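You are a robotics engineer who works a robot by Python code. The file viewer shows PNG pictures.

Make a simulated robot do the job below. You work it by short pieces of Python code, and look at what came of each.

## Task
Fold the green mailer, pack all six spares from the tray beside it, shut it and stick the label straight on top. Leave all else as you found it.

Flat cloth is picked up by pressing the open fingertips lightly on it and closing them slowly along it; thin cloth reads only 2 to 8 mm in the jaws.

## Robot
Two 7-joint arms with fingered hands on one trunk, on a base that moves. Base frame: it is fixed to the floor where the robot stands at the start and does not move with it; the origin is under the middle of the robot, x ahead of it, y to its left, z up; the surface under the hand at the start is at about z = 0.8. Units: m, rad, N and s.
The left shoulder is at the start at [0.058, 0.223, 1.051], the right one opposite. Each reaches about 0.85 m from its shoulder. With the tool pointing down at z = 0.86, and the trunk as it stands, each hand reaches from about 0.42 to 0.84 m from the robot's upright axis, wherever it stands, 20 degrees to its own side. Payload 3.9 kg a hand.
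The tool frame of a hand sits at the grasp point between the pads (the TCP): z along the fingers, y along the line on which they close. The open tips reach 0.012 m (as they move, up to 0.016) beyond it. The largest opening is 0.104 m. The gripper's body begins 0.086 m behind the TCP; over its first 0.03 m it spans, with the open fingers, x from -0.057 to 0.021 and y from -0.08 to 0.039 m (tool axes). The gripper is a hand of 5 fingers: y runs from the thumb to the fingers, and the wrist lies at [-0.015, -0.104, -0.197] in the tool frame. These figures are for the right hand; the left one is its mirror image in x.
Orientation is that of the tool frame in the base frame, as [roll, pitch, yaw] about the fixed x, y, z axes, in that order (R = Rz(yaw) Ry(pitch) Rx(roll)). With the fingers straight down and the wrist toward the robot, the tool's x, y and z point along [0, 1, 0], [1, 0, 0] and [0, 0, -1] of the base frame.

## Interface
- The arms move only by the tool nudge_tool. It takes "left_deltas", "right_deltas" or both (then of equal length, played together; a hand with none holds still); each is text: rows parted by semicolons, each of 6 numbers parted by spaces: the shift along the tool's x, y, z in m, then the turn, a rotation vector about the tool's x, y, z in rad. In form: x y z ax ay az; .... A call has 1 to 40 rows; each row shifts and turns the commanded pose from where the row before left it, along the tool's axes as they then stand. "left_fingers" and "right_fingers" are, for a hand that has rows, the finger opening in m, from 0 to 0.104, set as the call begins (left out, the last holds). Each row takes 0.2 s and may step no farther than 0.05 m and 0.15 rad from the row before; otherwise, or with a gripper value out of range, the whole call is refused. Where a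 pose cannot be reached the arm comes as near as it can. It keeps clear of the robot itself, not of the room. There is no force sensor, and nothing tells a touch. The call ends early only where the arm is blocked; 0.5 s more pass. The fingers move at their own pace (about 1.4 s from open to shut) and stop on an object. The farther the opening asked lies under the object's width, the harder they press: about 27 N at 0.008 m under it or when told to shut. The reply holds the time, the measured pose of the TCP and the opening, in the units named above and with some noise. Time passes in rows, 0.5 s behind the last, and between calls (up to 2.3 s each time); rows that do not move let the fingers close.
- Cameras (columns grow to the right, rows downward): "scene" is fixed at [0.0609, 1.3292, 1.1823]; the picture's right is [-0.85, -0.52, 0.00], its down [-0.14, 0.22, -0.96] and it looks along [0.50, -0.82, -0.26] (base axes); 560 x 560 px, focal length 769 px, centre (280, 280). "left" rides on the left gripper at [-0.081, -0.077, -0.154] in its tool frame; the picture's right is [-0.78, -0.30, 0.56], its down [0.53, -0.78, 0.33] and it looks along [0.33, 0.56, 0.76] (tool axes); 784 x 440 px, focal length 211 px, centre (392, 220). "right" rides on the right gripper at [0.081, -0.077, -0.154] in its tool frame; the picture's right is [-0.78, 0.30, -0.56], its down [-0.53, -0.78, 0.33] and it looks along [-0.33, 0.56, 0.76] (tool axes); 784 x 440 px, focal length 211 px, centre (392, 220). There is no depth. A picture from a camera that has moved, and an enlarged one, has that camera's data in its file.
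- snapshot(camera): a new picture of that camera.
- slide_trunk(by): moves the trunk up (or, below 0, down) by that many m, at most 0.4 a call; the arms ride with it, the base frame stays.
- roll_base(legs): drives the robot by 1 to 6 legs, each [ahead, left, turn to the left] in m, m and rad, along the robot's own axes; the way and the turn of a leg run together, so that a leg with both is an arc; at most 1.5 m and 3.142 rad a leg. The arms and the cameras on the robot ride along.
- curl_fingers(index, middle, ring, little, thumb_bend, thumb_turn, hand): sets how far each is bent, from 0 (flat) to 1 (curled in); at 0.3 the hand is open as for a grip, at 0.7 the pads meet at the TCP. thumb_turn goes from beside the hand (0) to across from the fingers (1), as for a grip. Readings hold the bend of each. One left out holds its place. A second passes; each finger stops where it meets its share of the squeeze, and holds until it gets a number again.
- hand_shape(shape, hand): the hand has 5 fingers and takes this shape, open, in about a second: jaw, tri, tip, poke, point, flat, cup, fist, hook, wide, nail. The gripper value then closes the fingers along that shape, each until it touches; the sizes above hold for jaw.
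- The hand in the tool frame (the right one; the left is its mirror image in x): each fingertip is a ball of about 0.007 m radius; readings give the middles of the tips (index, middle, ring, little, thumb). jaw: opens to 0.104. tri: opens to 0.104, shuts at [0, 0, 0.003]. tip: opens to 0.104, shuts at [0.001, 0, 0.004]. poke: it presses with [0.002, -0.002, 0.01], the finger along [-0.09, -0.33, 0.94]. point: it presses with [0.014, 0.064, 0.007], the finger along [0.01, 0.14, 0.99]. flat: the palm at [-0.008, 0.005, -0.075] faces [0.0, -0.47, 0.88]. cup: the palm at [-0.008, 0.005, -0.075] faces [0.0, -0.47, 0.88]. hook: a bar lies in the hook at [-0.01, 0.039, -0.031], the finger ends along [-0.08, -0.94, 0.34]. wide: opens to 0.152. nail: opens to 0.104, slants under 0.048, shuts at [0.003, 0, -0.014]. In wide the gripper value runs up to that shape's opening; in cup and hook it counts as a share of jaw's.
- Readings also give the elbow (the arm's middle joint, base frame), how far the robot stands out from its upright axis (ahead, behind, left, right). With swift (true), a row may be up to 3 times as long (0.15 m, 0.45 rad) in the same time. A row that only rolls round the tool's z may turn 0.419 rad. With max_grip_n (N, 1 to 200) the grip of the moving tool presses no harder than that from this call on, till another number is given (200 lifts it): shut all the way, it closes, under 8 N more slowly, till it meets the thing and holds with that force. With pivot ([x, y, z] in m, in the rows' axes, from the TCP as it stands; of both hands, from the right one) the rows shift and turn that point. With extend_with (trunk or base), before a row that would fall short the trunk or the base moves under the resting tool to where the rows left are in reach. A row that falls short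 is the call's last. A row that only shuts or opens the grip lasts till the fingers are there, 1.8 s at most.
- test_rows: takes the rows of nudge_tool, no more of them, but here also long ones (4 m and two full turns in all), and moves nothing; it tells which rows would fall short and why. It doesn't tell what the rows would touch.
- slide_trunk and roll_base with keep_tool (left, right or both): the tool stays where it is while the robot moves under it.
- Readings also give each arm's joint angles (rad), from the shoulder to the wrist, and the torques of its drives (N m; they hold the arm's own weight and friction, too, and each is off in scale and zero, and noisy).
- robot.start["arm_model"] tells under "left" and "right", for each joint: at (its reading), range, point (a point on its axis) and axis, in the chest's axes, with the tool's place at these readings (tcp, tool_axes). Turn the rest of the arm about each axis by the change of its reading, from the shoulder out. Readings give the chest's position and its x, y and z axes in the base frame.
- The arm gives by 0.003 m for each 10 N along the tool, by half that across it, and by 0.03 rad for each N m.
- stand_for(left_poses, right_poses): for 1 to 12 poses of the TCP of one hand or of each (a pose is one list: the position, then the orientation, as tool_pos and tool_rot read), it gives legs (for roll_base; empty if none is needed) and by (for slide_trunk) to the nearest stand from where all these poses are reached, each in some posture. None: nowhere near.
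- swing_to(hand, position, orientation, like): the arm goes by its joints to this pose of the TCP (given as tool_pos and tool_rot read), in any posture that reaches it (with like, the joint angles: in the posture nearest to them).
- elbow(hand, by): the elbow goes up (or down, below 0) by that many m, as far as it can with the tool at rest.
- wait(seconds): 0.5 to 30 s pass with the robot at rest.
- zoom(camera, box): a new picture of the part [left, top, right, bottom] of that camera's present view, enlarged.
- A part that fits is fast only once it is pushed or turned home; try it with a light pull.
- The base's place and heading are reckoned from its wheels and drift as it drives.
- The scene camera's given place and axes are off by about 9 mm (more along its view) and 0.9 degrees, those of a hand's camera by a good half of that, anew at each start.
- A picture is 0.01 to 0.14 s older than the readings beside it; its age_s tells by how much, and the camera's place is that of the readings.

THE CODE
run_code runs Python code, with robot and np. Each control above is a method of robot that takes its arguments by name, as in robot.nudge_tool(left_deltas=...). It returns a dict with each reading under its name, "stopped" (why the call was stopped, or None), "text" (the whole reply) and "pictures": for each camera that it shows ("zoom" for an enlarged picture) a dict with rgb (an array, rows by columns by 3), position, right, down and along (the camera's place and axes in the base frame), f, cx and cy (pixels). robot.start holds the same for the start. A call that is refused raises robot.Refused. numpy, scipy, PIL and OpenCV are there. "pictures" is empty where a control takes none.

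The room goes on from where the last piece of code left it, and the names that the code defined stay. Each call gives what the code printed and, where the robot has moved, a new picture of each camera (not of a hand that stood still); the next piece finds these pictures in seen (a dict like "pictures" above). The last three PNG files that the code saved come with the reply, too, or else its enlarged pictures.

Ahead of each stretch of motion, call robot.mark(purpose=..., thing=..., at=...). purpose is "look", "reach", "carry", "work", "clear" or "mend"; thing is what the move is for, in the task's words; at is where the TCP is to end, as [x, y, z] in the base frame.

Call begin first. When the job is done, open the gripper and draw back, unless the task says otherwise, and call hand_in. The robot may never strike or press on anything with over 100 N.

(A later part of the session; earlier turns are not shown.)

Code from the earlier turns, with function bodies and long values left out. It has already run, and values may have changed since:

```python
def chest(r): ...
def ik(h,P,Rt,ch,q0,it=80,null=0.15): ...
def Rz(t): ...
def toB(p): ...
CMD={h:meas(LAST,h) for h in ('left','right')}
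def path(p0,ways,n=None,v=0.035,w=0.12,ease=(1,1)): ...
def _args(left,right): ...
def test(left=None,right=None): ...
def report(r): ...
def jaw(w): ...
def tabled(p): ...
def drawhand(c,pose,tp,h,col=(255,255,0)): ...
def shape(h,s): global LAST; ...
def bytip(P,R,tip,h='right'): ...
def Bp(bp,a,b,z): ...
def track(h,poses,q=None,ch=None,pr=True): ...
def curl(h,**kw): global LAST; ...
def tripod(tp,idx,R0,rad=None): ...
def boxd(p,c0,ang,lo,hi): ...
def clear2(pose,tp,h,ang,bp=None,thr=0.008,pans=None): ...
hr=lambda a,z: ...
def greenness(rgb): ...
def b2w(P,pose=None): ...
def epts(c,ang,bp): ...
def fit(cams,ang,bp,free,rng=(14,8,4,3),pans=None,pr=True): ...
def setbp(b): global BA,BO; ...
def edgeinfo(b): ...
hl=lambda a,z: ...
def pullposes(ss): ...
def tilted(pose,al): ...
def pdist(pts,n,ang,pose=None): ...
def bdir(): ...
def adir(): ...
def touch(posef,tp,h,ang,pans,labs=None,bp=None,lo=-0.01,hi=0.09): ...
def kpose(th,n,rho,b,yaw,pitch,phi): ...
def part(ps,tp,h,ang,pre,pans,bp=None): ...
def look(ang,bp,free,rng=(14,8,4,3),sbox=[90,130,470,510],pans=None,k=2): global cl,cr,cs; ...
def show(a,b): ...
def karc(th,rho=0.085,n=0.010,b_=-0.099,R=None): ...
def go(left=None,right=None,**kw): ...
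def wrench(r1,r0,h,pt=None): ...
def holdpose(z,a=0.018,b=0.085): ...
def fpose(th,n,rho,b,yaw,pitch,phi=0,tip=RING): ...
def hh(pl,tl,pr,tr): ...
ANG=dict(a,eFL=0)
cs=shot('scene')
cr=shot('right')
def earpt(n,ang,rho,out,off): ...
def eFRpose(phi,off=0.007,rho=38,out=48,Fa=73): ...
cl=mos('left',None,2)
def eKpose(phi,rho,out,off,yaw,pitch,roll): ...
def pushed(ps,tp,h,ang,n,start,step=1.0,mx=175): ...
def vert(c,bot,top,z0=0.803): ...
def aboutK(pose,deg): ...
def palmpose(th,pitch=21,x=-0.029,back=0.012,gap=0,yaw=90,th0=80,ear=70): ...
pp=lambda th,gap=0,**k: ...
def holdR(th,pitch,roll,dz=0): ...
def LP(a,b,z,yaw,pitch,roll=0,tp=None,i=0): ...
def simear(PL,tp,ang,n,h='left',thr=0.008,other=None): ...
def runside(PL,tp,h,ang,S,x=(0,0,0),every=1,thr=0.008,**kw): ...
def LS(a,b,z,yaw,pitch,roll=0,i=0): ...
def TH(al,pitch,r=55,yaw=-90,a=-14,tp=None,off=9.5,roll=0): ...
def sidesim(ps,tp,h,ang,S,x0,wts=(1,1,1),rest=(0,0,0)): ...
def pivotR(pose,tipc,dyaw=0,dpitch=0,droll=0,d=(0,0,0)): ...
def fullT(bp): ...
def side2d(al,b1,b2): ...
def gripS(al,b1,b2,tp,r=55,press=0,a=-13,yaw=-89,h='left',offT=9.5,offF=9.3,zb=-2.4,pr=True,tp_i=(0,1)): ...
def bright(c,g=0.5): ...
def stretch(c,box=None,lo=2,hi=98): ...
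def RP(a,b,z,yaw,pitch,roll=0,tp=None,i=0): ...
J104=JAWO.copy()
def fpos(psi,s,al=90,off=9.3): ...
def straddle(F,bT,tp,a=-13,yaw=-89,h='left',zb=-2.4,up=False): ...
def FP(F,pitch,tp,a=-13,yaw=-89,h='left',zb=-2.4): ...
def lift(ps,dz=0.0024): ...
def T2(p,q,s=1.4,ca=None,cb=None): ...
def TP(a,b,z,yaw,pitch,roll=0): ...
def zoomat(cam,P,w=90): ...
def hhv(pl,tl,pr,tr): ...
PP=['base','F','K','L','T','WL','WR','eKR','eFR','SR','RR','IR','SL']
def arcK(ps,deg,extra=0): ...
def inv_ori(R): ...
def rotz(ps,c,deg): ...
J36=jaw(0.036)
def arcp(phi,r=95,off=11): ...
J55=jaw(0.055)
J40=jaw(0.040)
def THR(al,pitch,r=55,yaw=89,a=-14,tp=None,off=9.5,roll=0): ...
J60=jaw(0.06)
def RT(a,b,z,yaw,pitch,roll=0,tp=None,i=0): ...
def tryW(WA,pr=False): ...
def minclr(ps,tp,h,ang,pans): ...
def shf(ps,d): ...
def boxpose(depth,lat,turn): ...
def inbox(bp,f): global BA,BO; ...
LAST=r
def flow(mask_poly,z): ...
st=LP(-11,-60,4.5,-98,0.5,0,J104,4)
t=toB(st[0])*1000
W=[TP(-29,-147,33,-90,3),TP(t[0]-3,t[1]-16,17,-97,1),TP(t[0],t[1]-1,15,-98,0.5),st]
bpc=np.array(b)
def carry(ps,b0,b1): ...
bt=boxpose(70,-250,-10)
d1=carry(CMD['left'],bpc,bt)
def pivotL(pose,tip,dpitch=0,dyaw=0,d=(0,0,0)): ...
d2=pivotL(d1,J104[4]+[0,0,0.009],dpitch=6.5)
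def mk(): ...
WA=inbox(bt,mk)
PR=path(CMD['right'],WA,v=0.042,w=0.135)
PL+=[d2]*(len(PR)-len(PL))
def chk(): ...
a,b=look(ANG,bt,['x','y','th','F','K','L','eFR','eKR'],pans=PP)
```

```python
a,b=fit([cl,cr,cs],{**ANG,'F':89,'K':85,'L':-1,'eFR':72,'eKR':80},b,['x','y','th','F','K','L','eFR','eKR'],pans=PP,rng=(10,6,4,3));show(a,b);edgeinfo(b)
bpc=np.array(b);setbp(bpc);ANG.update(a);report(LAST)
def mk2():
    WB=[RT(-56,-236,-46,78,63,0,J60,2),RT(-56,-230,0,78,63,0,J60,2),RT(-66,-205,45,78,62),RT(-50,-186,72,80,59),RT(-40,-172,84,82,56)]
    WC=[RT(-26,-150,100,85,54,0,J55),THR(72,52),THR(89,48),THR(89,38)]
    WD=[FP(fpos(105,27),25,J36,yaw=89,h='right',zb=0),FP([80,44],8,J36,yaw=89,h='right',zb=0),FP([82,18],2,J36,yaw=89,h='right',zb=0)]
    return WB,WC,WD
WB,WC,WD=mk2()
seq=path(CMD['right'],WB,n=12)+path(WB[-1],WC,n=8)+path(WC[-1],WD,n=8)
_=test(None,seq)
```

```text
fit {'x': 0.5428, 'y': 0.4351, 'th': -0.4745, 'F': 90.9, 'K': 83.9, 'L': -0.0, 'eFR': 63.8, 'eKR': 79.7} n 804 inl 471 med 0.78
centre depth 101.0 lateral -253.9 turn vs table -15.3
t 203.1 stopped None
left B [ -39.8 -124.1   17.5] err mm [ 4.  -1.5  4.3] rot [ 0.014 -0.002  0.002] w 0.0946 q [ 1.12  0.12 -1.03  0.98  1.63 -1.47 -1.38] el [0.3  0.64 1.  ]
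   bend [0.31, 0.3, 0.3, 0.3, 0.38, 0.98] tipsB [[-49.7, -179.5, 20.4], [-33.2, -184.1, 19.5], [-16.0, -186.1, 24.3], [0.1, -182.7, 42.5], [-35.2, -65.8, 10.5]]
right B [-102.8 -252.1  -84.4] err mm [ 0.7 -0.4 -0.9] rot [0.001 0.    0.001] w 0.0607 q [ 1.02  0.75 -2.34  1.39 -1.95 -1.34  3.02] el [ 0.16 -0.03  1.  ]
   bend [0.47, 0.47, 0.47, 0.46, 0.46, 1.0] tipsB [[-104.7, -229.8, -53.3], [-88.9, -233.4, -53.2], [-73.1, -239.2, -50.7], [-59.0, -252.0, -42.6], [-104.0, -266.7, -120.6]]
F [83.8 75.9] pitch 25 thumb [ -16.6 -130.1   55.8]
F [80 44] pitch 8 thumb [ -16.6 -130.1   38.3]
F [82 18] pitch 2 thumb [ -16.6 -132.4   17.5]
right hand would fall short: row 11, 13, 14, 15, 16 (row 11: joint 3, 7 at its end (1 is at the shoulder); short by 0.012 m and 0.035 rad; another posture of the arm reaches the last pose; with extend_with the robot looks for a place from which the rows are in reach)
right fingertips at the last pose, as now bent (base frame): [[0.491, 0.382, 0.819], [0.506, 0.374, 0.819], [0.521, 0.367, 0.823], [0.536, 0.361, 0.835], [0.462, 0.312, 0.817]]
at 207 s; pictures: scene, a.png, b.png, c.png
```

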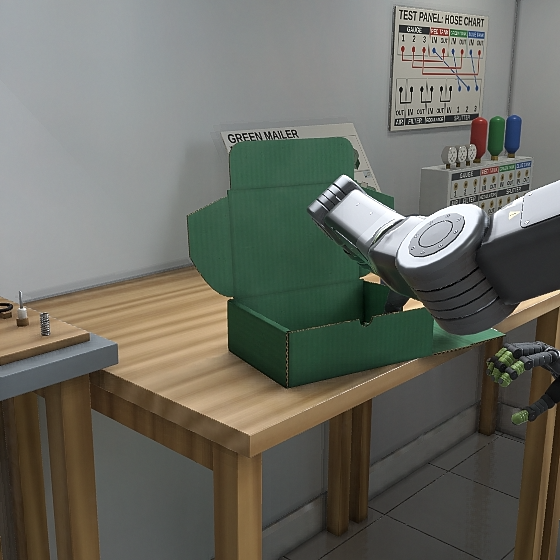

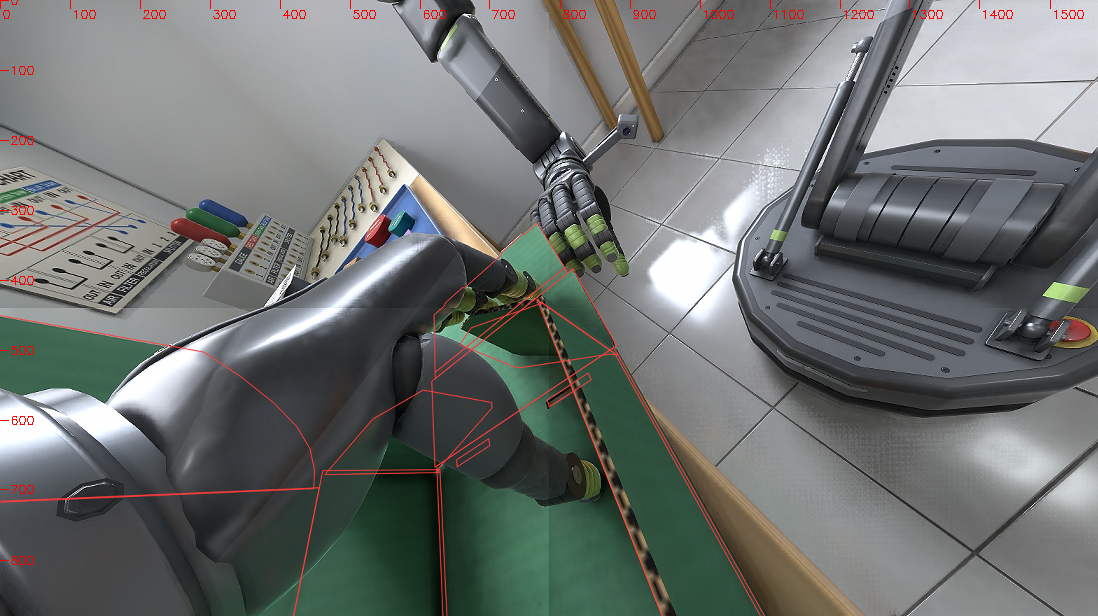

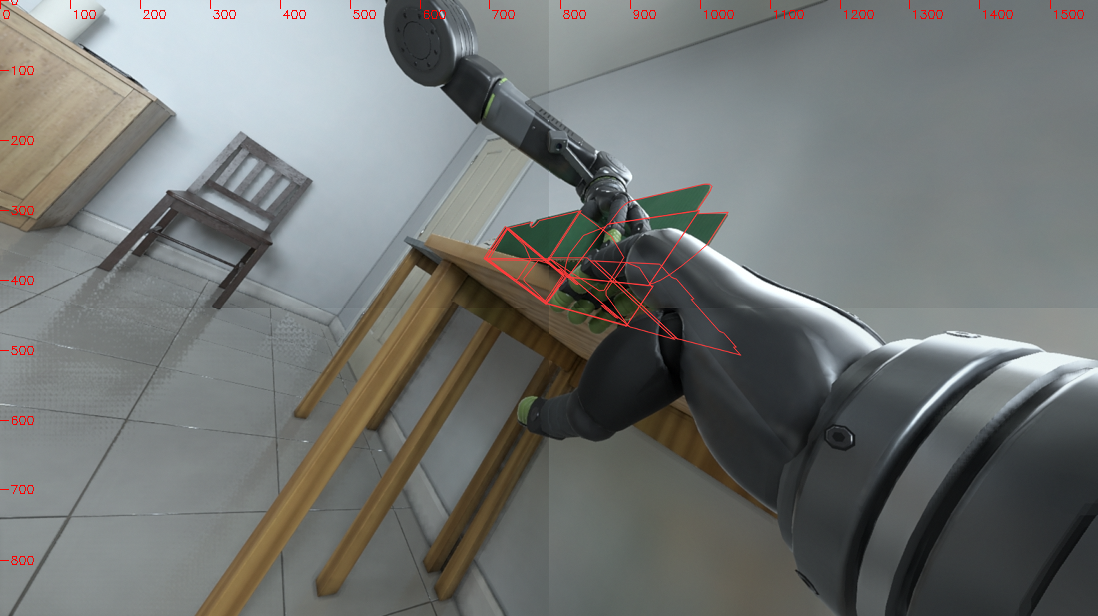

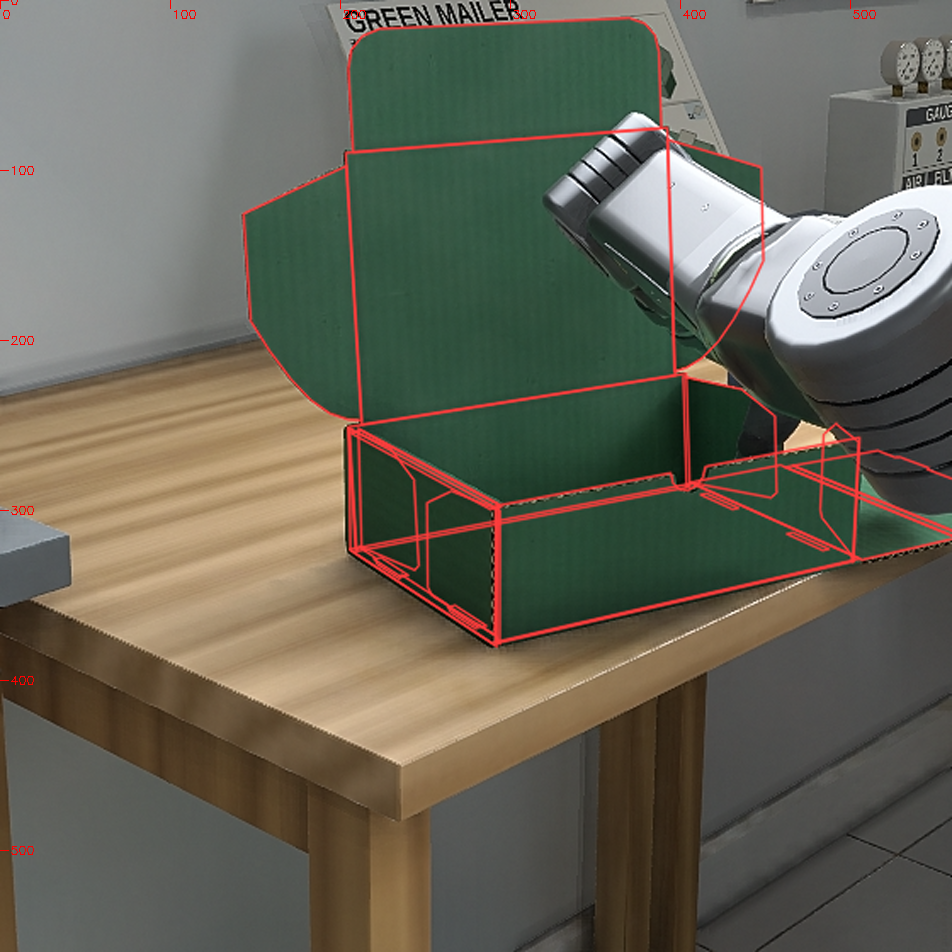

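```python
def mk3(yB,yC,pC):
    WB=[RT(-60,-236,-46,78,63,0,J60,2),RT(-60,-230,0,76,62,0,J60,2),RT(-70,-205,45,yB+3,60),RT(-50,-186,72,yB,56),RT(-38,-172,84,yB,53)]
    WC=[RT(-22,-150,100,yC,pC+2,0,J55),THR(72,pC,yaw=yC,a=-22),THR(89,pC-4,yaw=yC+3,a=-20),THR(89,36,yaw=yC+8,a=-17)]
    return WB,WC
import io,contextlib
for yB,yC,pC in [(72,72,50),(66,66,50),(60,62,50),(66,70,44),(72,76,44),(55,58,48)]:
    WB,WC=mk3(yB,yC,pC)
    seq=path(CMD['right'],WB,n=12)+path(WB[-1],WC,n=10)+path(WC[-1],WD,n=12)
    r=robot.test_rows(**_args(None,seq));print(yB,yC,pC,r['text'].split('\n')[0][:170])
    q=np.array(LAST['right_joint angles']);ch=chest(LAST)
    out=[]
    for i,ps in enumerate(seq):
        q,e,m,pts=ik('right',ps[0],ps[1],ch,q,it=40,null=0.05)
        if i in(4,11,16,21,27,33): out.append('%.3f %s'%(e,q.round(1)))
    print('    ',' | '.join(out))
```

```text
72 72 50 every row is in reach
     0.000 [ 1.   1.  -2.   1.7 -2.  -1.   2.9] | 0.000 [ 1.1  1.1 -1.7  1.9 -1.7 -0.5  2.8] | 0.000 [ 0.7  0.8 -1.1  1.8 -1.2 -0.1  2.2] | 0.000 [ 1.3  0.8 -1.7  1.8 -0.2 -0.   1.5] | 0.000 [ 1.8  0.6 -2.2  1.7 -0.1  0.1  1.7] | 0.000 [ 1.9  0.3 -2.5  1.5 -0.3  0.2  2.1]
66 66 50 every row is in reach
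     0.000 [ 0.9  1.  -2.   1.7 -2.  -1.   2.9] | 0.000 [ 0.7  1.  -1.4  2.  -1.5 -0.4  2.5] | 0.000 [ 0.7  0.8 -1.1  1.9 -0.7 -0.2  1.6] | 0.000 [ 1.2  0.8 -1.6  1.8  0.1 -0.2  1.2] | 0.000 [ 1.8  0.6 -2.2  1.7  0.2  0.1  1.3] | 0.000 [ 1.9  0.3 -2.5  1.5 -0.3  0.2  2.1]
60 62 50 every row is in reach
     0.000 [ 0.9  1.  -1.9  1.7 -2.  -1.   2.9] | 0.000 [ 0.5  1.  -1.1  2.  -1.3 -0.4  2.1] | 0.000 [ 0.6  0.8 -1.1  1.9 -0.6 -0.3  1.5] | 0.000 [ 1.1  0.8 -1.5  1.9  0.1 -0.3  1.1] | 0.000 [ 1.8  0.6 -2.2  1.7  0.5  0.1  1.1] | 0.000 [ 1.9  0.3 -2.5  1.5 -0.2  0.2  2.1]
66 70 44 every row is in reach
     0.000 [ 0.9  1.  -2.   1.7 -2.  -1.   2.9] | 0.000 [ 0.7  1.  -1.4  2.  -1.5 -0.4  2.5] | 0.000 [ 0.9  0.9 -1.3  1.9 -0.5 -0.2  1.6] | 0.000 [ 1.3  0.8 -1.7  1.8  0.  -0.1  1.2] | 0.000 [ 1.8  0.6 -2.2  1.7  0.   0.1  1.5] | 0.000 [ 1.9  0.3 -2.5  1.5 -0.3  0.2  2.1]
72 76 44 right hand would fall short: row 22 (row 22: joint 7 at its end (1 is at the shoulder); short by 0.003 m and 0.035 rad; another posture of the arm reaches the last pose; 
     0.000 [ 1.   1.  -2.   1.7 -2.  -1.   2.9] | 0.000 [ 1.1  1.1 -1.7  1.9 -1.7 -0.5  2.8] | 0.000 [ 1.   0.9 -1.4  1.8 -1.6 -0.1  2.7] | 0.000 [ 1.3  0.8 -1.7  1.7 -0.4  0.1  1.6] | 0.000 [ 1.8  0.6 -2.2  1.7 -0.3  0.1  1.8] | 0.000 [ 1.9  0.3 -2.5  1.5 -0.3  0.2  2.2]
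55 58 48 every row is in reach
     0.000 [ 0.9  1.  -1.9  1.7 -1.9 -1.   2.8] | 0.000 [ 0.4  0.9 -1.1  2.1 -1.1 -0.5  1.9] | 0.000 [ 0.6  0.8 -1.1  2.  -0.5 -0.4  1.4] | 0.000 [ 1.   0.8 -1.3  1.9  0.2 -0.4  1. ] | 0.000 [ 1.8  0.6 -2.2  1.7  0.7  0.1  0.8] | 0.000 [ 1.9  0.3 -2.5  1.5 -0.2  0.2  2. ]
at 212 s; pictures: scene
```

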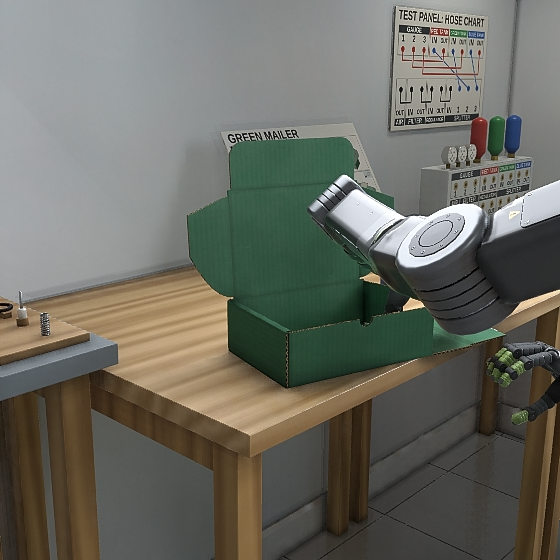

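```python
t=toB(CMD['left'][0]+CMD['left'][1]@(J104[4]*[-1,1,1]))*1000;print(t,inv_ori(CMD['left'][1]))
hk=LP(-15,-56,4,-96,6,0,J104,4)
W=[LP(t[0]+4,t[1]+1,14,-92,6.5,0,J104,4),LP(-17,-57,14,-96,6,0,J104,4),hk]
PL=path(CMD['left'],W,n=6)
robot.mark(purpose='work',thing='right ears of the green mailer',at=hk[0].round(3).tolist())
r=go(PL,None)
a,b=look({**ANG,'eFR':66,'eKR':78},bpc,['x','y','th','F','K','L','eFR','eKR'],pans=PP)
bpc=np.array(b);setbp(bpc);ANG.update(a);report(LAST)
```

```text
[-39.9086 -63.9814   4.4333] [-94.   7.   0.]
t 213.5 stopped None
left B [ -17.8 -118.    16.1] err mm [ 2.9 -3.5  4.3] rot [ 0.007  0.    -0.004] w 0.0981 q [ 1.18  0.03 -1.02  0.76  1.63 -1.51 -1.5 ] el [0.31 0.61 1.02]
   bend [0.31, 0.3, 0.3, 0.3, 0.33, 0.97] tipsB [[-29.6, -173.8, 18.3], [-12.5, -178.2, 17.5], [4.7, -180.7, 22.3], [20.8, -177.8, 40.5], [-12.3, -59.1, 9.7]]
right B [-103.1 -252.4  -84.1] err mm [ 0.4 -0.8 -0.6] rot [0.001 0.002 0.   ] w 0.0607 q [ 1.02  0.75 -2.34  1.39 -1.95 -1.34  3.02] el [ 0.16 -0.03  1.  ]
   bend [0.47, 0.47, 0.47, 0.46, 0.46, 1.0] tipsB [[-105.0, -230.2, -53.0], [-89.2, -233.7, -52.9], [-73.4, -239.5, -50.4], [-59.3, -252.3, -42.3], [-104.3, -267.1, -120.3]]
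EXTRA ["left joints allow a turn about the tool's z of: [0.175, -3.84]"]
fit {'x': 0.543, 'y': 0.4347, 'th': -0.4707, 'F': 90.7, 'K': 84.4, 'L': -0.5, 'eFR': 59.9, 'eKR': 76.2} n 834 inl 472 med 0.83
centre depth 101.3 lateral -254.3 turn vs table -15.1
t 213.5 stopped None
left B [ -18.5 -117.6   16.1] err mm [ 2.9 -3.5  4.3] rot [ 0.007  0.    -0.004] w 0.0981 q [ 1.18  0.03 -1.02  0.76  1.63 -1.51 -1.5 ] el [0.31 0.61 1.02]
   bend [0.31, 0.3, 0.3, 0.3, 0.33, 0.97] tipsB [[-30.6, -173.4, 18.3], [-13.5, -177.8, 17.5], [3.6, -180.3, 22.3], [19.8, -177.5, 40.5], [-12.9, -58.7, 9.7]]
right B [-104.4 -251.7  -84.1] err mm [ 0.4 -0.8 -0.6] rot [0.001 0.002 0.   ] w 0.0607 q [ 1.02  0.75 -2.34  1.39 -1.95 -1.34  3.02] el [ 0.16 -0.03  1.  ]
   bend [0.47, 0.47, 0.47, 0.46, 0.46, 1.0] tipsB [[-106.2, -229.5, -53.0], [-90.4, -233.0, -52.9], [-74.6, -238.9, -50.4], [-60.6, -251.7, -42.3], [-105.6, -266.4, -120.3]]
at 215 s; pictures: scene, left, a.png, b.png, c.png
```

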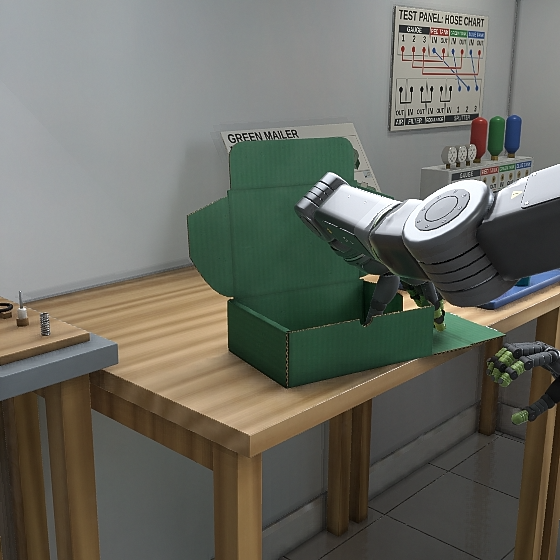

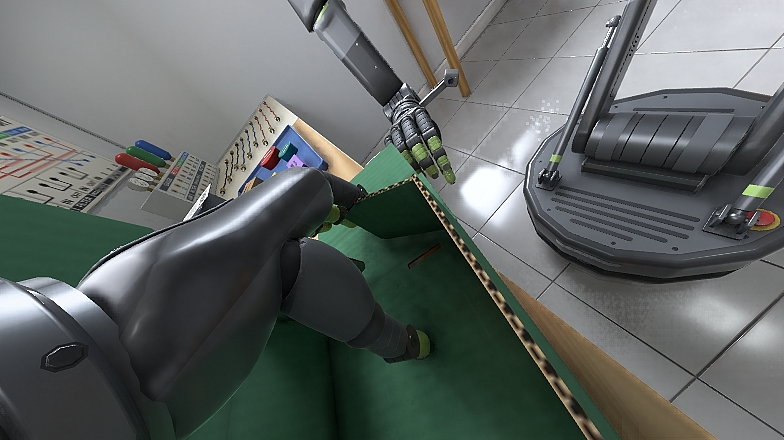

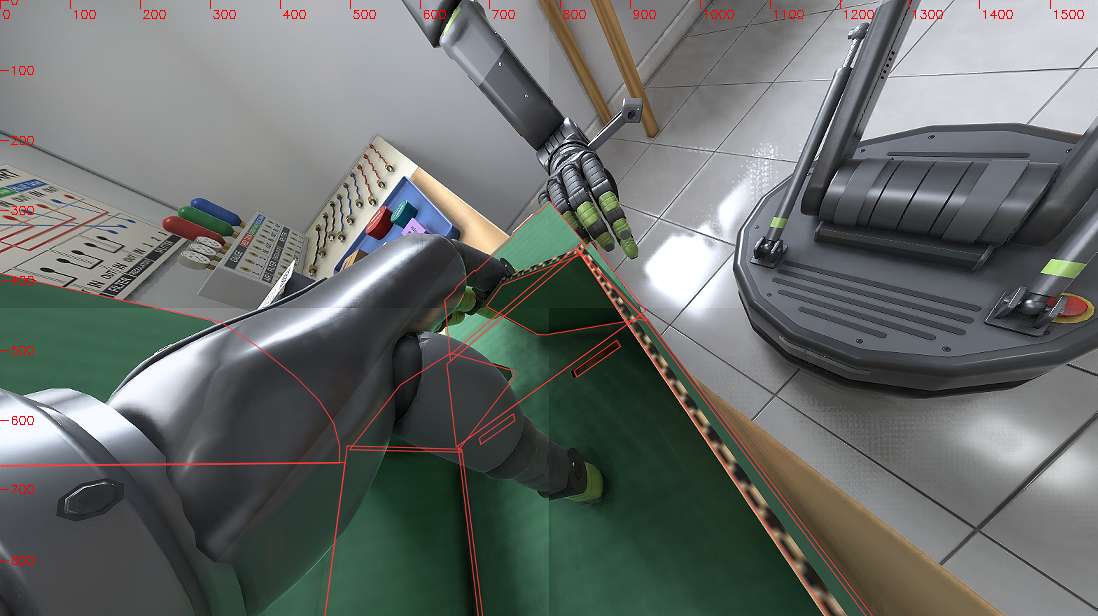

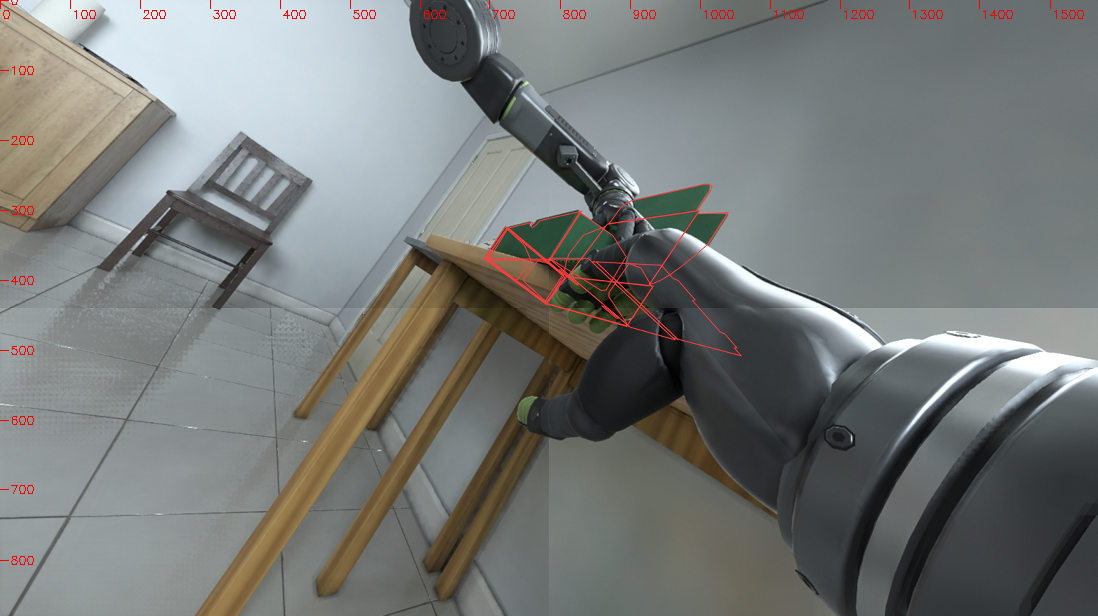

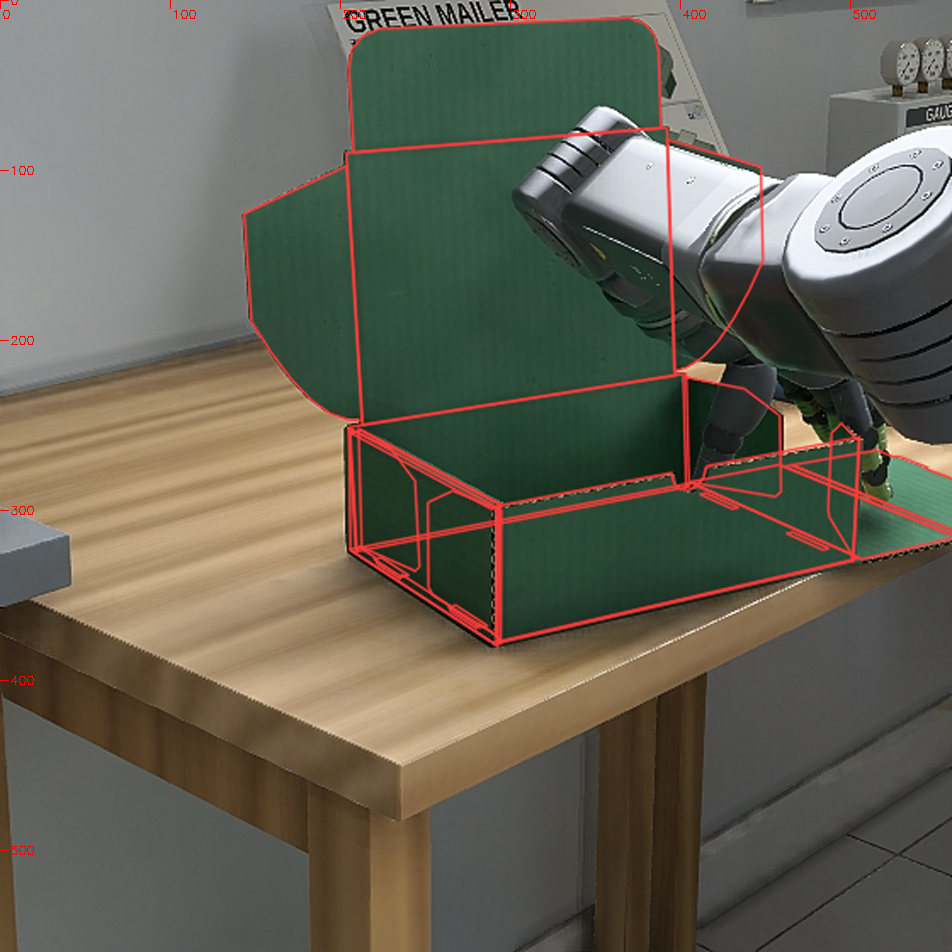

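```python
r=curl('left',index=0.84,middle=0.84,ring=0.86,little=0.88);report(r)
a,b=look({**ANG,'eFR':112,'eKR':112},bpc,['x','y','th','F','K','L','eFR','eKR'],pans=PP,rng=(25,14,8,4,3))
```

```text
left None [[-0.0063, 0.006, 0.0028], [0.0114, 0.0073, -0.0062], [0.027, 0.0067, -0.0041], [0.0421, 0.0092, -0.0129], [0.0003, -0.0596, 0.0013]] [0.71, 0.73, 0.71, 0.7, 0.36, 0.98] 0.0497
t 218.2 stopped None
left B [ -18.9 -115.6   15.8] err mm [ 2.5 -1.5  4. ] rot [ 0.013 -0.    -0.008] w 0.0497 q [ 1.18  0.03 -1.03  0.76  1.62 -1.5  -1.49] el [0.31 0.61 1.01]
   bend [0.71, 0.73, 0.71, 0.7, 0.36, 0.98] tipsB [[-25.8, -121.2, 13.6], [-8.2, -123.4, 22.6], [7.4, -124.6, 20.5], [22.2, -127.8, 29.4], [-12.6, -56.7, 9.1]]
right B [-104.2 -251.5  -84.3] err mm [ 0.6 -0.6 -0.8] rot [0.002 0.002 0.001] w 0.0607 q [ 1.02  0.75 -2.34  1.39 -1.95 -1.34  3.02] el [ 0.16 -0.03  1.  ]
   bend [0.47, 0.47, 0.47, 0.46, 0.46, 1.0] tipsB [[-106.0, -229.3, -53.2], [-90.3, -232.9, -53.2], [-74.4, -238.7, -50.6], [-60.4, -251.6, -42.6], [-105.5, -266.2, -120.5]]
fit {'x': 0.5429, 'y': 0.4353, 'th': -0.4738, 'F': 90.8, 'K': 83.8, 'L': 0.2, 'eFR': 107.8, 'eKR': 118.3} n 808 inl 468 med 0.77
centre depth 101.1 lateral -253.8 turn vs table -15.3
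at 219 s; pictures: scene, left, a.png, b.png, c.png
```

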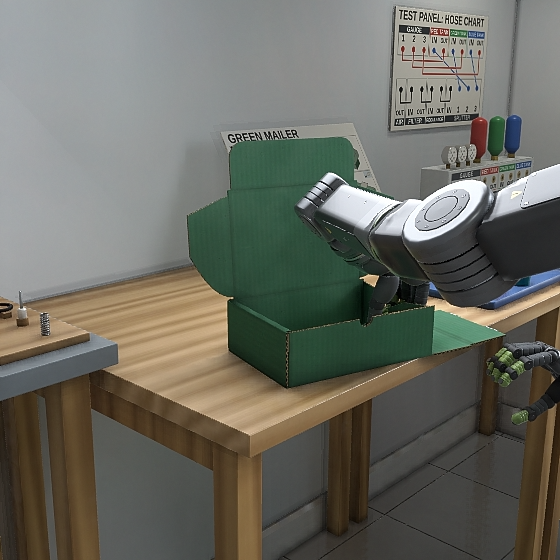

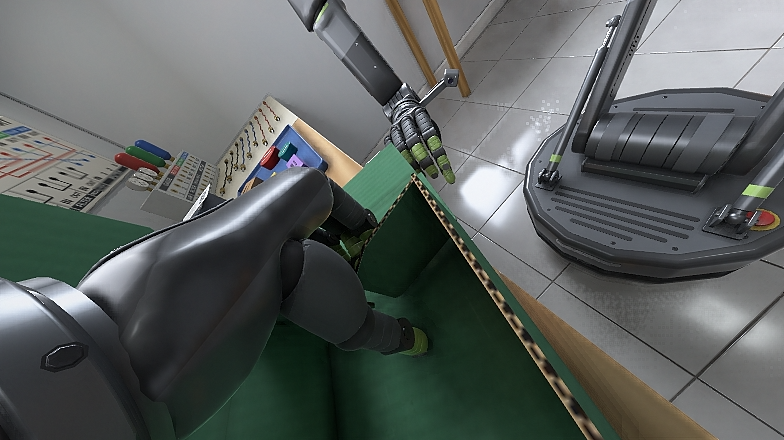

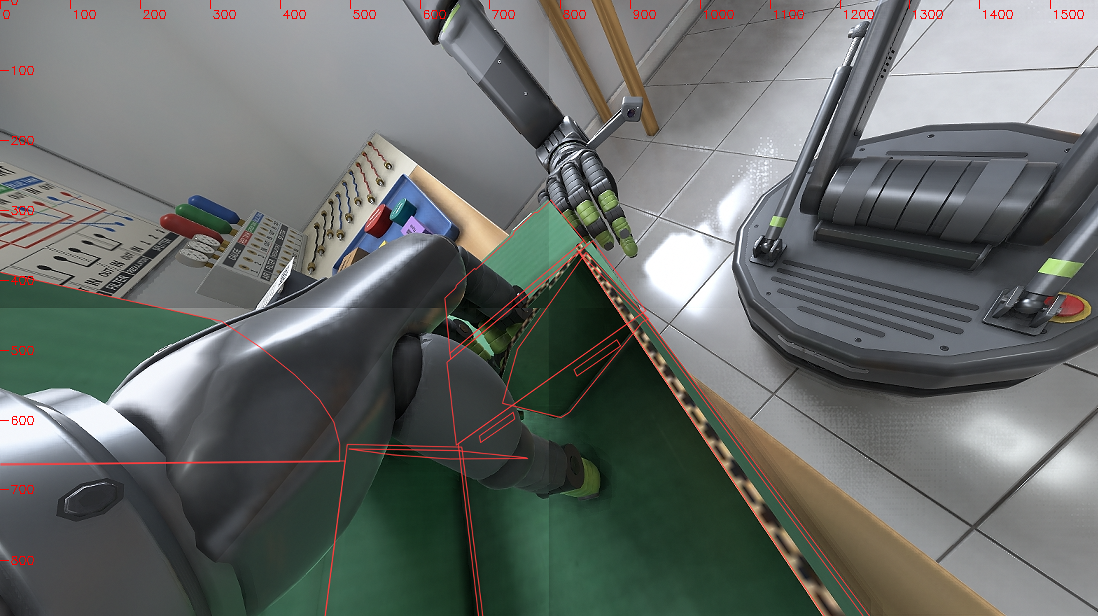

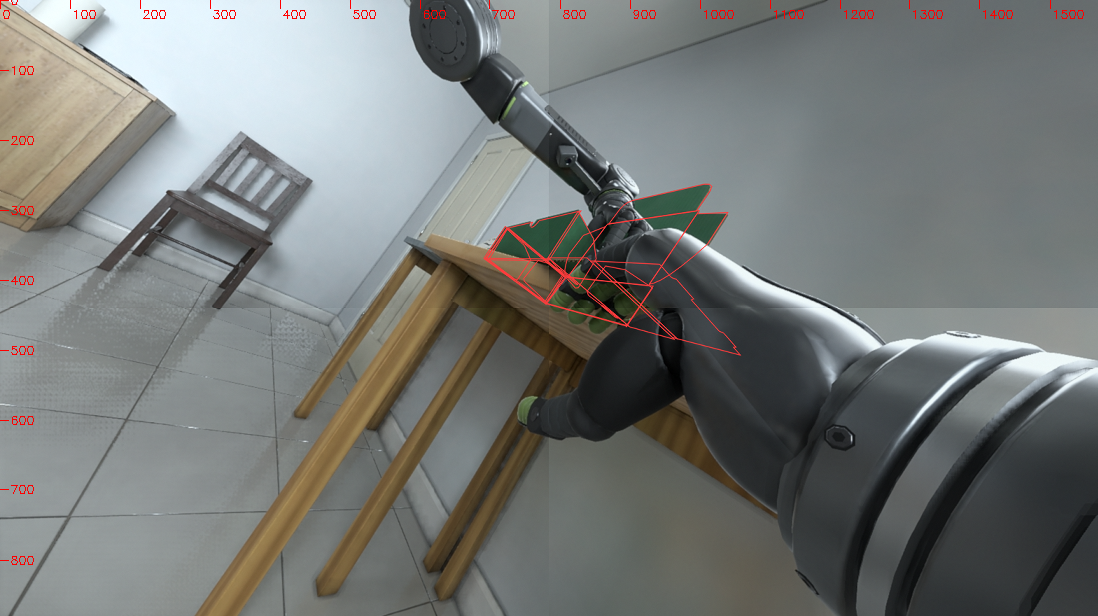

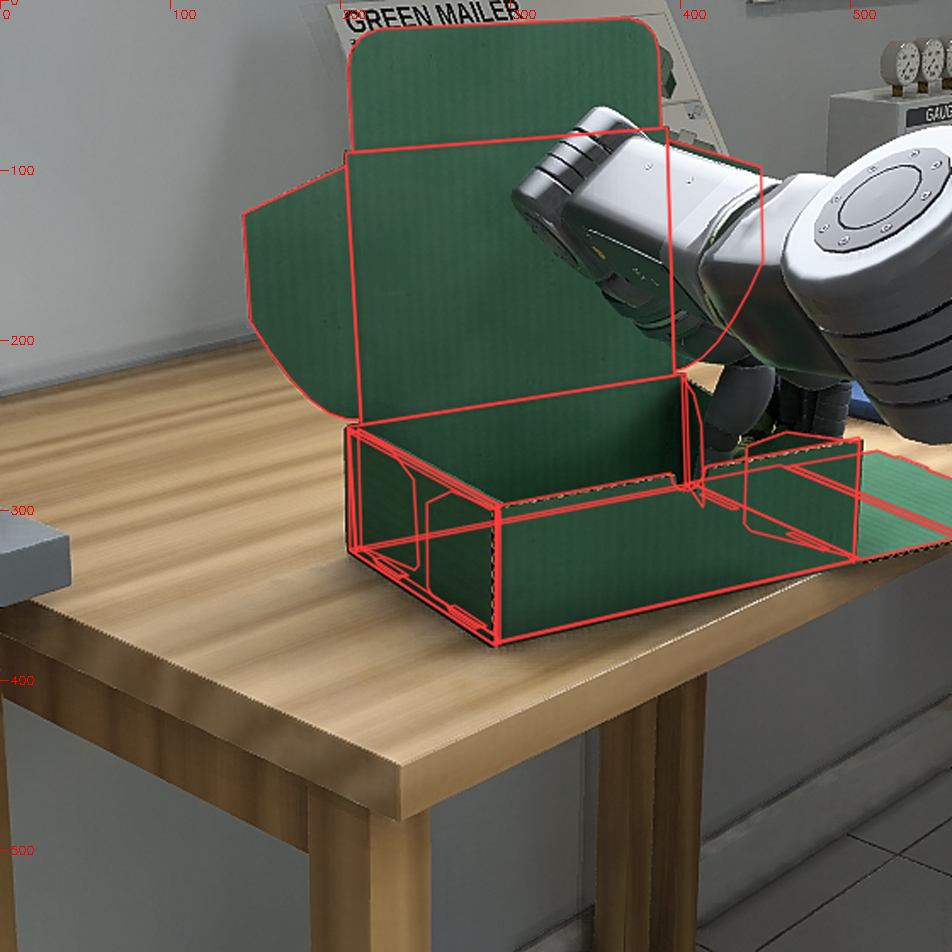

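```python
r=robot.wait(seconds=16);LAST=r;report(r)
a,b=look({**ANG,'eFR':110,'eKR':118},bpc,['x','y','th','F','K','L','eFR','eKR'],pans=PP)
bpc=np.array(b);setbp(bpc);ANG.update(a)
tl=np.array(LAST['left_fingertips'])*[-1,1,1];print(tl)
```

```text
t 234.9 stopped None
left B [ -19.  -115.8   15.4] err mm [ 2.4 -1.7  3.6] rot [ 0.012  0.001 -0.006] w 0.0321 q [ 1.18  0.03 -1.03  0.76  1.63 -1.5  -1.5 ] el [0.31 0.61 1.01]
   bend [0.78, 0.84, 0.86, 0.88, 0.38, 1.0] tipsB [[-22.9, -100.6, 22.2], [-8.5, -102.1, 40.5], [5.9, -99.2, 48.3], [16.0, -100.2, 59.4], [-12.1, -56.5, 9.5]]
right B [-104.1 -251.6  -84.4] err mm [ 0.7 -0.6 -0.9] rot [0.002 0.002 0.001] w 0.0607 q [ 1.02  0.75 -2.34  1.39 -1.95 -1.34  3.02] el [ 0.16 -0.03  1.  ]
   bend [0.47, 0.47, 0.47, 0.46, 0.46, 1.0] tipsB [[-105.8, -229.3, -53.3], [-90.1, -232.9, -53.3], [-74.3, -238.8, -50.7], [-60.3, -251.6, -42.7], [-105.4, -266.3, -120.6]]
fit {'x': 0.543, 'y': 0.435, 'th': -0.4733, 'F': 90.8, 'K': 84.2, 'L': -0.3, 'eFR': 110.8, 'eKR': 120.5} n 810 inl 469 med 0.72
centre depth 101.2 lateral -254.0 turn vs table -15.3
[[ 0.0054 -0.0141 -0.0081]
 [-0.009  -0.0123 -0.0264]
 [-0.0231 -0.016  -0.0345]
 [-0.0332 -0.015  -0.0456]
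 [-0.0008 -0.06    0.0004]]
at 235 s; pictures: scene, a.png, b.png, c.png
```

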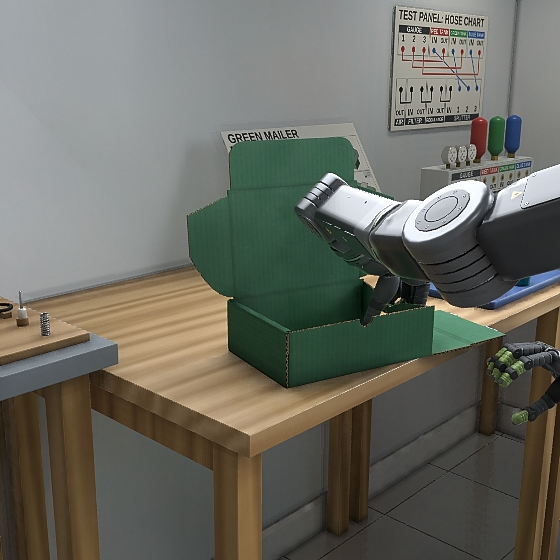

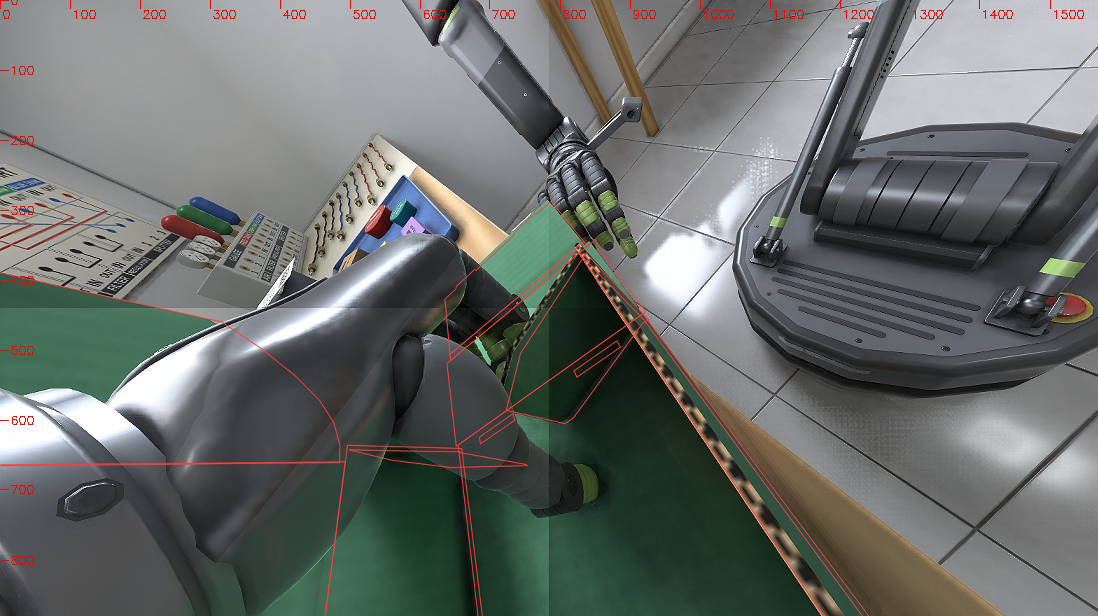

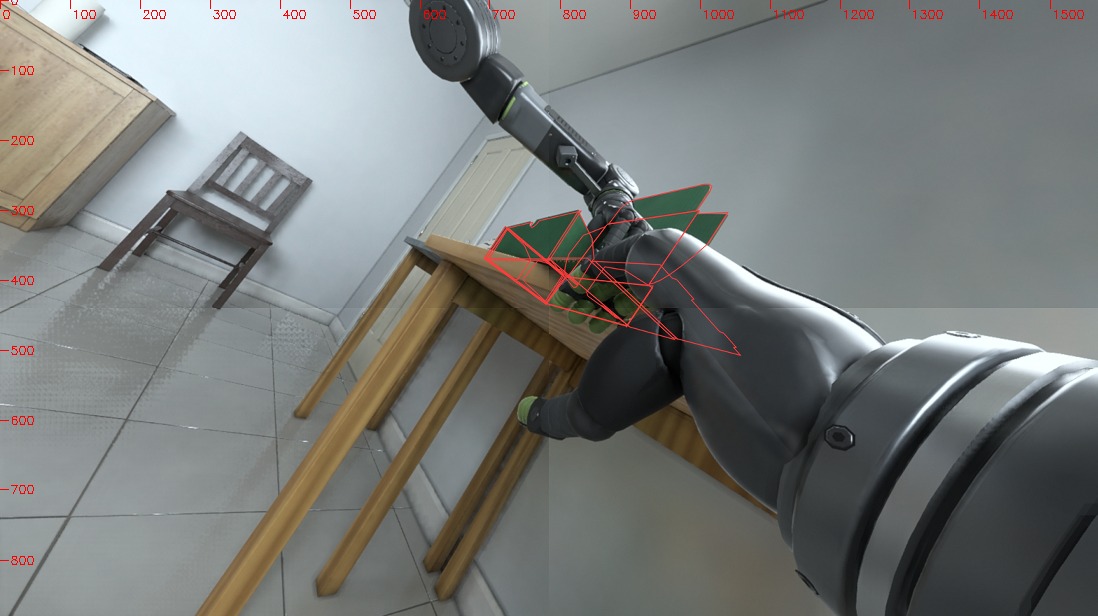

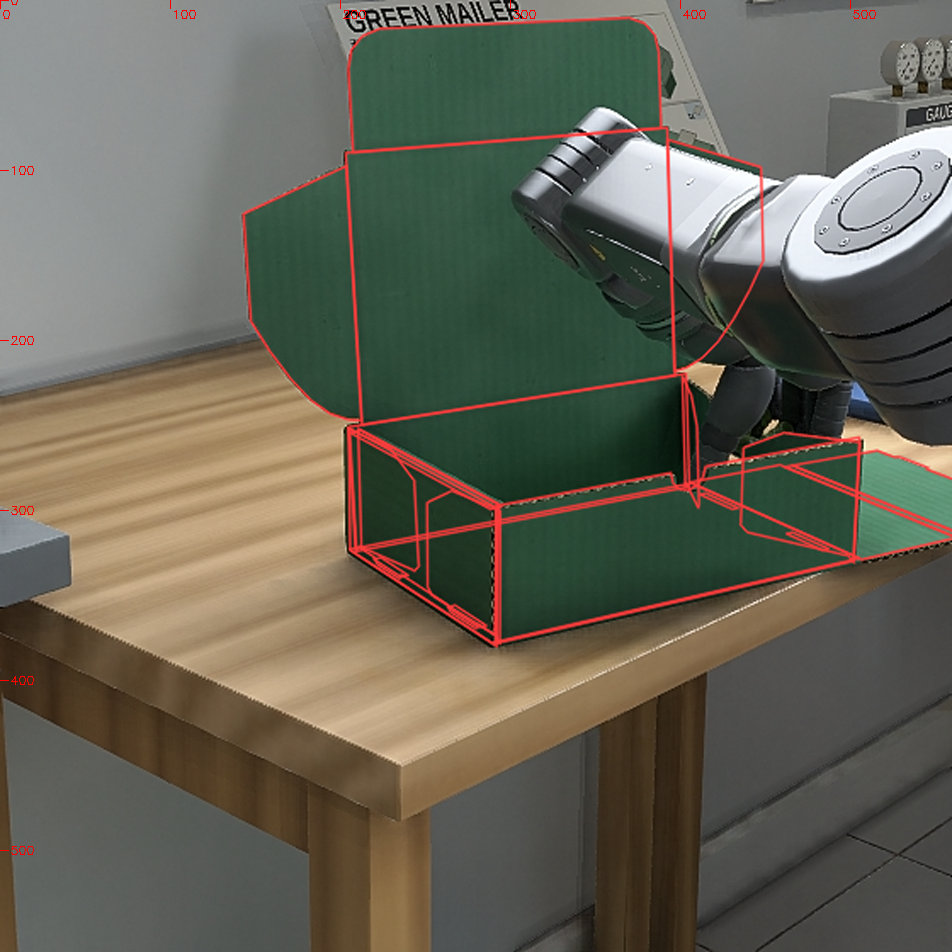

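```python
J85=jaw(0.085)
ho=LP(-30,-4,4,-84,1,10,J85,0);t=toB(ho[0])*1000;print(t,(toB(ho[0]+(J85*[-1,1,1])@ho[1].T)*1000).round(0))
W=[TP(-19,-120,55,-94,6,2),TP(-20,-104,92,-92,6,4),TP(-24,-20,80,-87,3,8),TP(t[0],t[1]-3,35,-84,1,10),ho]
PL=path(CMD['left'],W,v=0.035,w=0.12);print(len(PL))
AA={**ANG,'eFR':88,'eKR':88}
for i,ps in enumerate(PL):
    tp=tl+(J85-tl)*min(1,(i+1)*0.2/1.0)
    print((toB(ps[0])*1000).round(0),clear2(lift(ps,0.002),tp,'left',AA,thr=0.008))
track('left',PL);_=test(PL,None)
for ps_ in (WC[1],WC[2],WD[0],WD[1],WD[2]): print(hh(ho,J85,ps_,J40),end='; ')
for psi in (60,90,120): print(clear2(lift(ho,0.006),J85,'left',{**AA,'SR':90,'RR':psi/2,'IR':psi/2},thr=0.03))
```

```text
[-29.8174  44.8699   7.2341] [[-30.  -4.   4.]
 [-13.  -3.   6.]
 [  3.  -2.  13.]
 [ 14.   1.  33.]
 [-35.  94.   4.]]
10
[ -20. -118.   27.] ['eKR:little3- -3.3', 'eFR:middle3+ -7.8']
[ -19. -120.   54.] ['eFR:index3- 3.5']
[ -20. -109.   89.] []
[-21. -86.  91.] []
[-22. -50.  86.] []
[-24. -17.  79.] []
[-27.  16.  64.] []
[-30.  40.  41.] []
[-30.  44.  20.] ['base:index3+ 7.9', 'eFL:thumb2+ 7.1', 'RL:thumb1+ 6.6', 'IL:thumb2- 3.8']
[-30.  45.   7.] ['base:index3+ -4.5', 'eFL:thumb2+ 6.4', 'IL:thumb2- 3.2', 'table:index3 -1.8']
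left ik err 0.0000 margin 0.46 q [ 1.14  0.42 -1.05  1.    1.68 -1.33 -1.55] elbow [0.29 0.73 1.01] wrist [0.56 0.6  1.  ]
every row is in reach
left fingertips at the last pose, as now bent (base frame): [[0.536, 0.502, 0.818], [0.546, 0.497, 0.837], [0.56, 0.495, 0.847], [0.566, 0.492, 0.86], [0.56, 0.542, 0.809]]
middle1-index3 86; middle1-index3 71; middle1-index3 55; middle1-middle2 36; middle1-middle1 27; ['base:index3+ -0.5', 'F:thumb1+ 14.5', 'eFL:thumb2+ 6.4', 'SL:thumb2+ 9.4', 'RL:thumb1+ 6.7', 'IL:thumb2- 3.2', 'table:index3 2.2']
['base:index3+ -0.5', 'F:thumb1+ 14.5', 'eFL:thumb2+ 6.4', 'SL:thumb2+ 9.4', 'RL:thumb1+ 6.7', 'IL:thumb2- 3.2', 'IR:middle1+ 24.4', 'table:index3 2.2']
['base:index3+ -0.5', 'F:thumb1+ 14.5', 'eFL:thumb2+ 6.4', 'SL:thumb2+ 9.4', 'RL:thumb1+ 6.7', 'IL:thumb2- 3.2', 'IR:middle2- 28.6', 'table:index3 2.2']
at 235 s; pictures: scene
```

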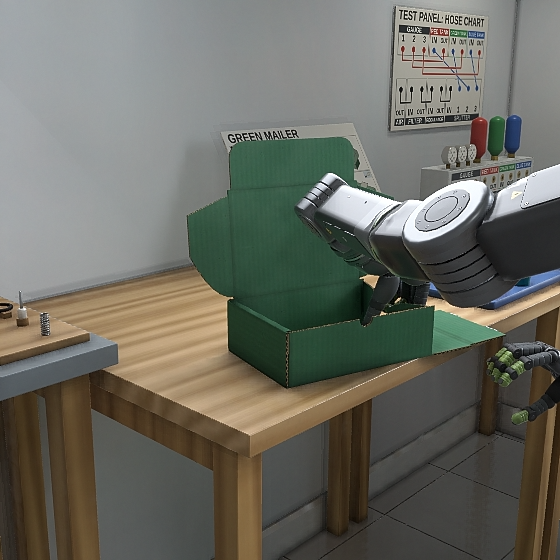

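```python
J80=jaw(0.08)
ho=LP(-28,-7,3.5,-85,1,5,J80,0);t=toB(ho[0])*1000
W=[TP(-19,-120,55,-94,6,2),TP(-20,-104,92,-92,6,3),TP(-23,-25,80,-87,3,4),TP(t[0],t[1]-3,35,-85,1,5),ho]
PL=[CMD['left']]*2+path(CMD['left'],W,v=0.035,w=0.12)
robot.mark(purpose='reach',thing='floor of the green mailer',at=ho[0].round(3).tolist())
r=go(PL,None,left_fingers=0.08)
a,b=look({**ANG,'eFR':85,'eKR':88},bpc,['x','y','th','F','K','L','eFR','eKR','WR'],pans=PP,rng=(25,14,8,4,3))
```

```text
t 238.9 stopped None
left B [-24.4  35.2  13.7] err mm [ 2.1 -4.2  7.3] rot [ 0.008 -0.001  0.   ] w 0.0823 q [ 1.16  0.3  -0.95  0.86  1.58 -1.48 -1.54] el [0.3  0.7  1.01]
   bend [0.39, 0.39, 0.39, 0.39, 0.38, 0.99] tipsB [[-26.7, -12.1, 9.7], [-9.3, -10.3, 11.1], [6.2, -9.3, 16.9], [21.3, -8.9, 31.4], [-28.1, 84.1, 10.3]]
right B [-103.2 -253.4  -84.5] err mm [ 0.8 -1.9 -1. ] rot [0.002 0.    0.001] w 0.0607 q [ 1.02  0.75 -2.34  1.39 -1.95 -1.34  3.02] el [ 0.16 -0.03  1.  ]
   bend [0.47, 0.47, 0.47, 0.46, 0.46, 1.0] tipsB [[-105.0, -231.2, -53.4], [-89.3, -234.7, -53.4], [-73.5, -240.6, -50.8], [-59.4, -253.4, -42.8], [-104.5, -268.1, -120.7]]
EXTRA ["left joints allow a turn about the tool's z of: [0.524, -3.665]"]
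fit {'x': 0.5434, 'y': 0.4369, 'th': -0.4732, 'F': 90.5, 'K': 83.7, 'L': 0.7, 'eFR': 55.5, 'eKR': -29.6, 'WR': 12.0} n 917 inl 552 med 0.77
centre depth 101.2 lateral -252.1 turn vs table -15.2
at 239 s; pictures: scene, left, a.png, b.png, c.png
```

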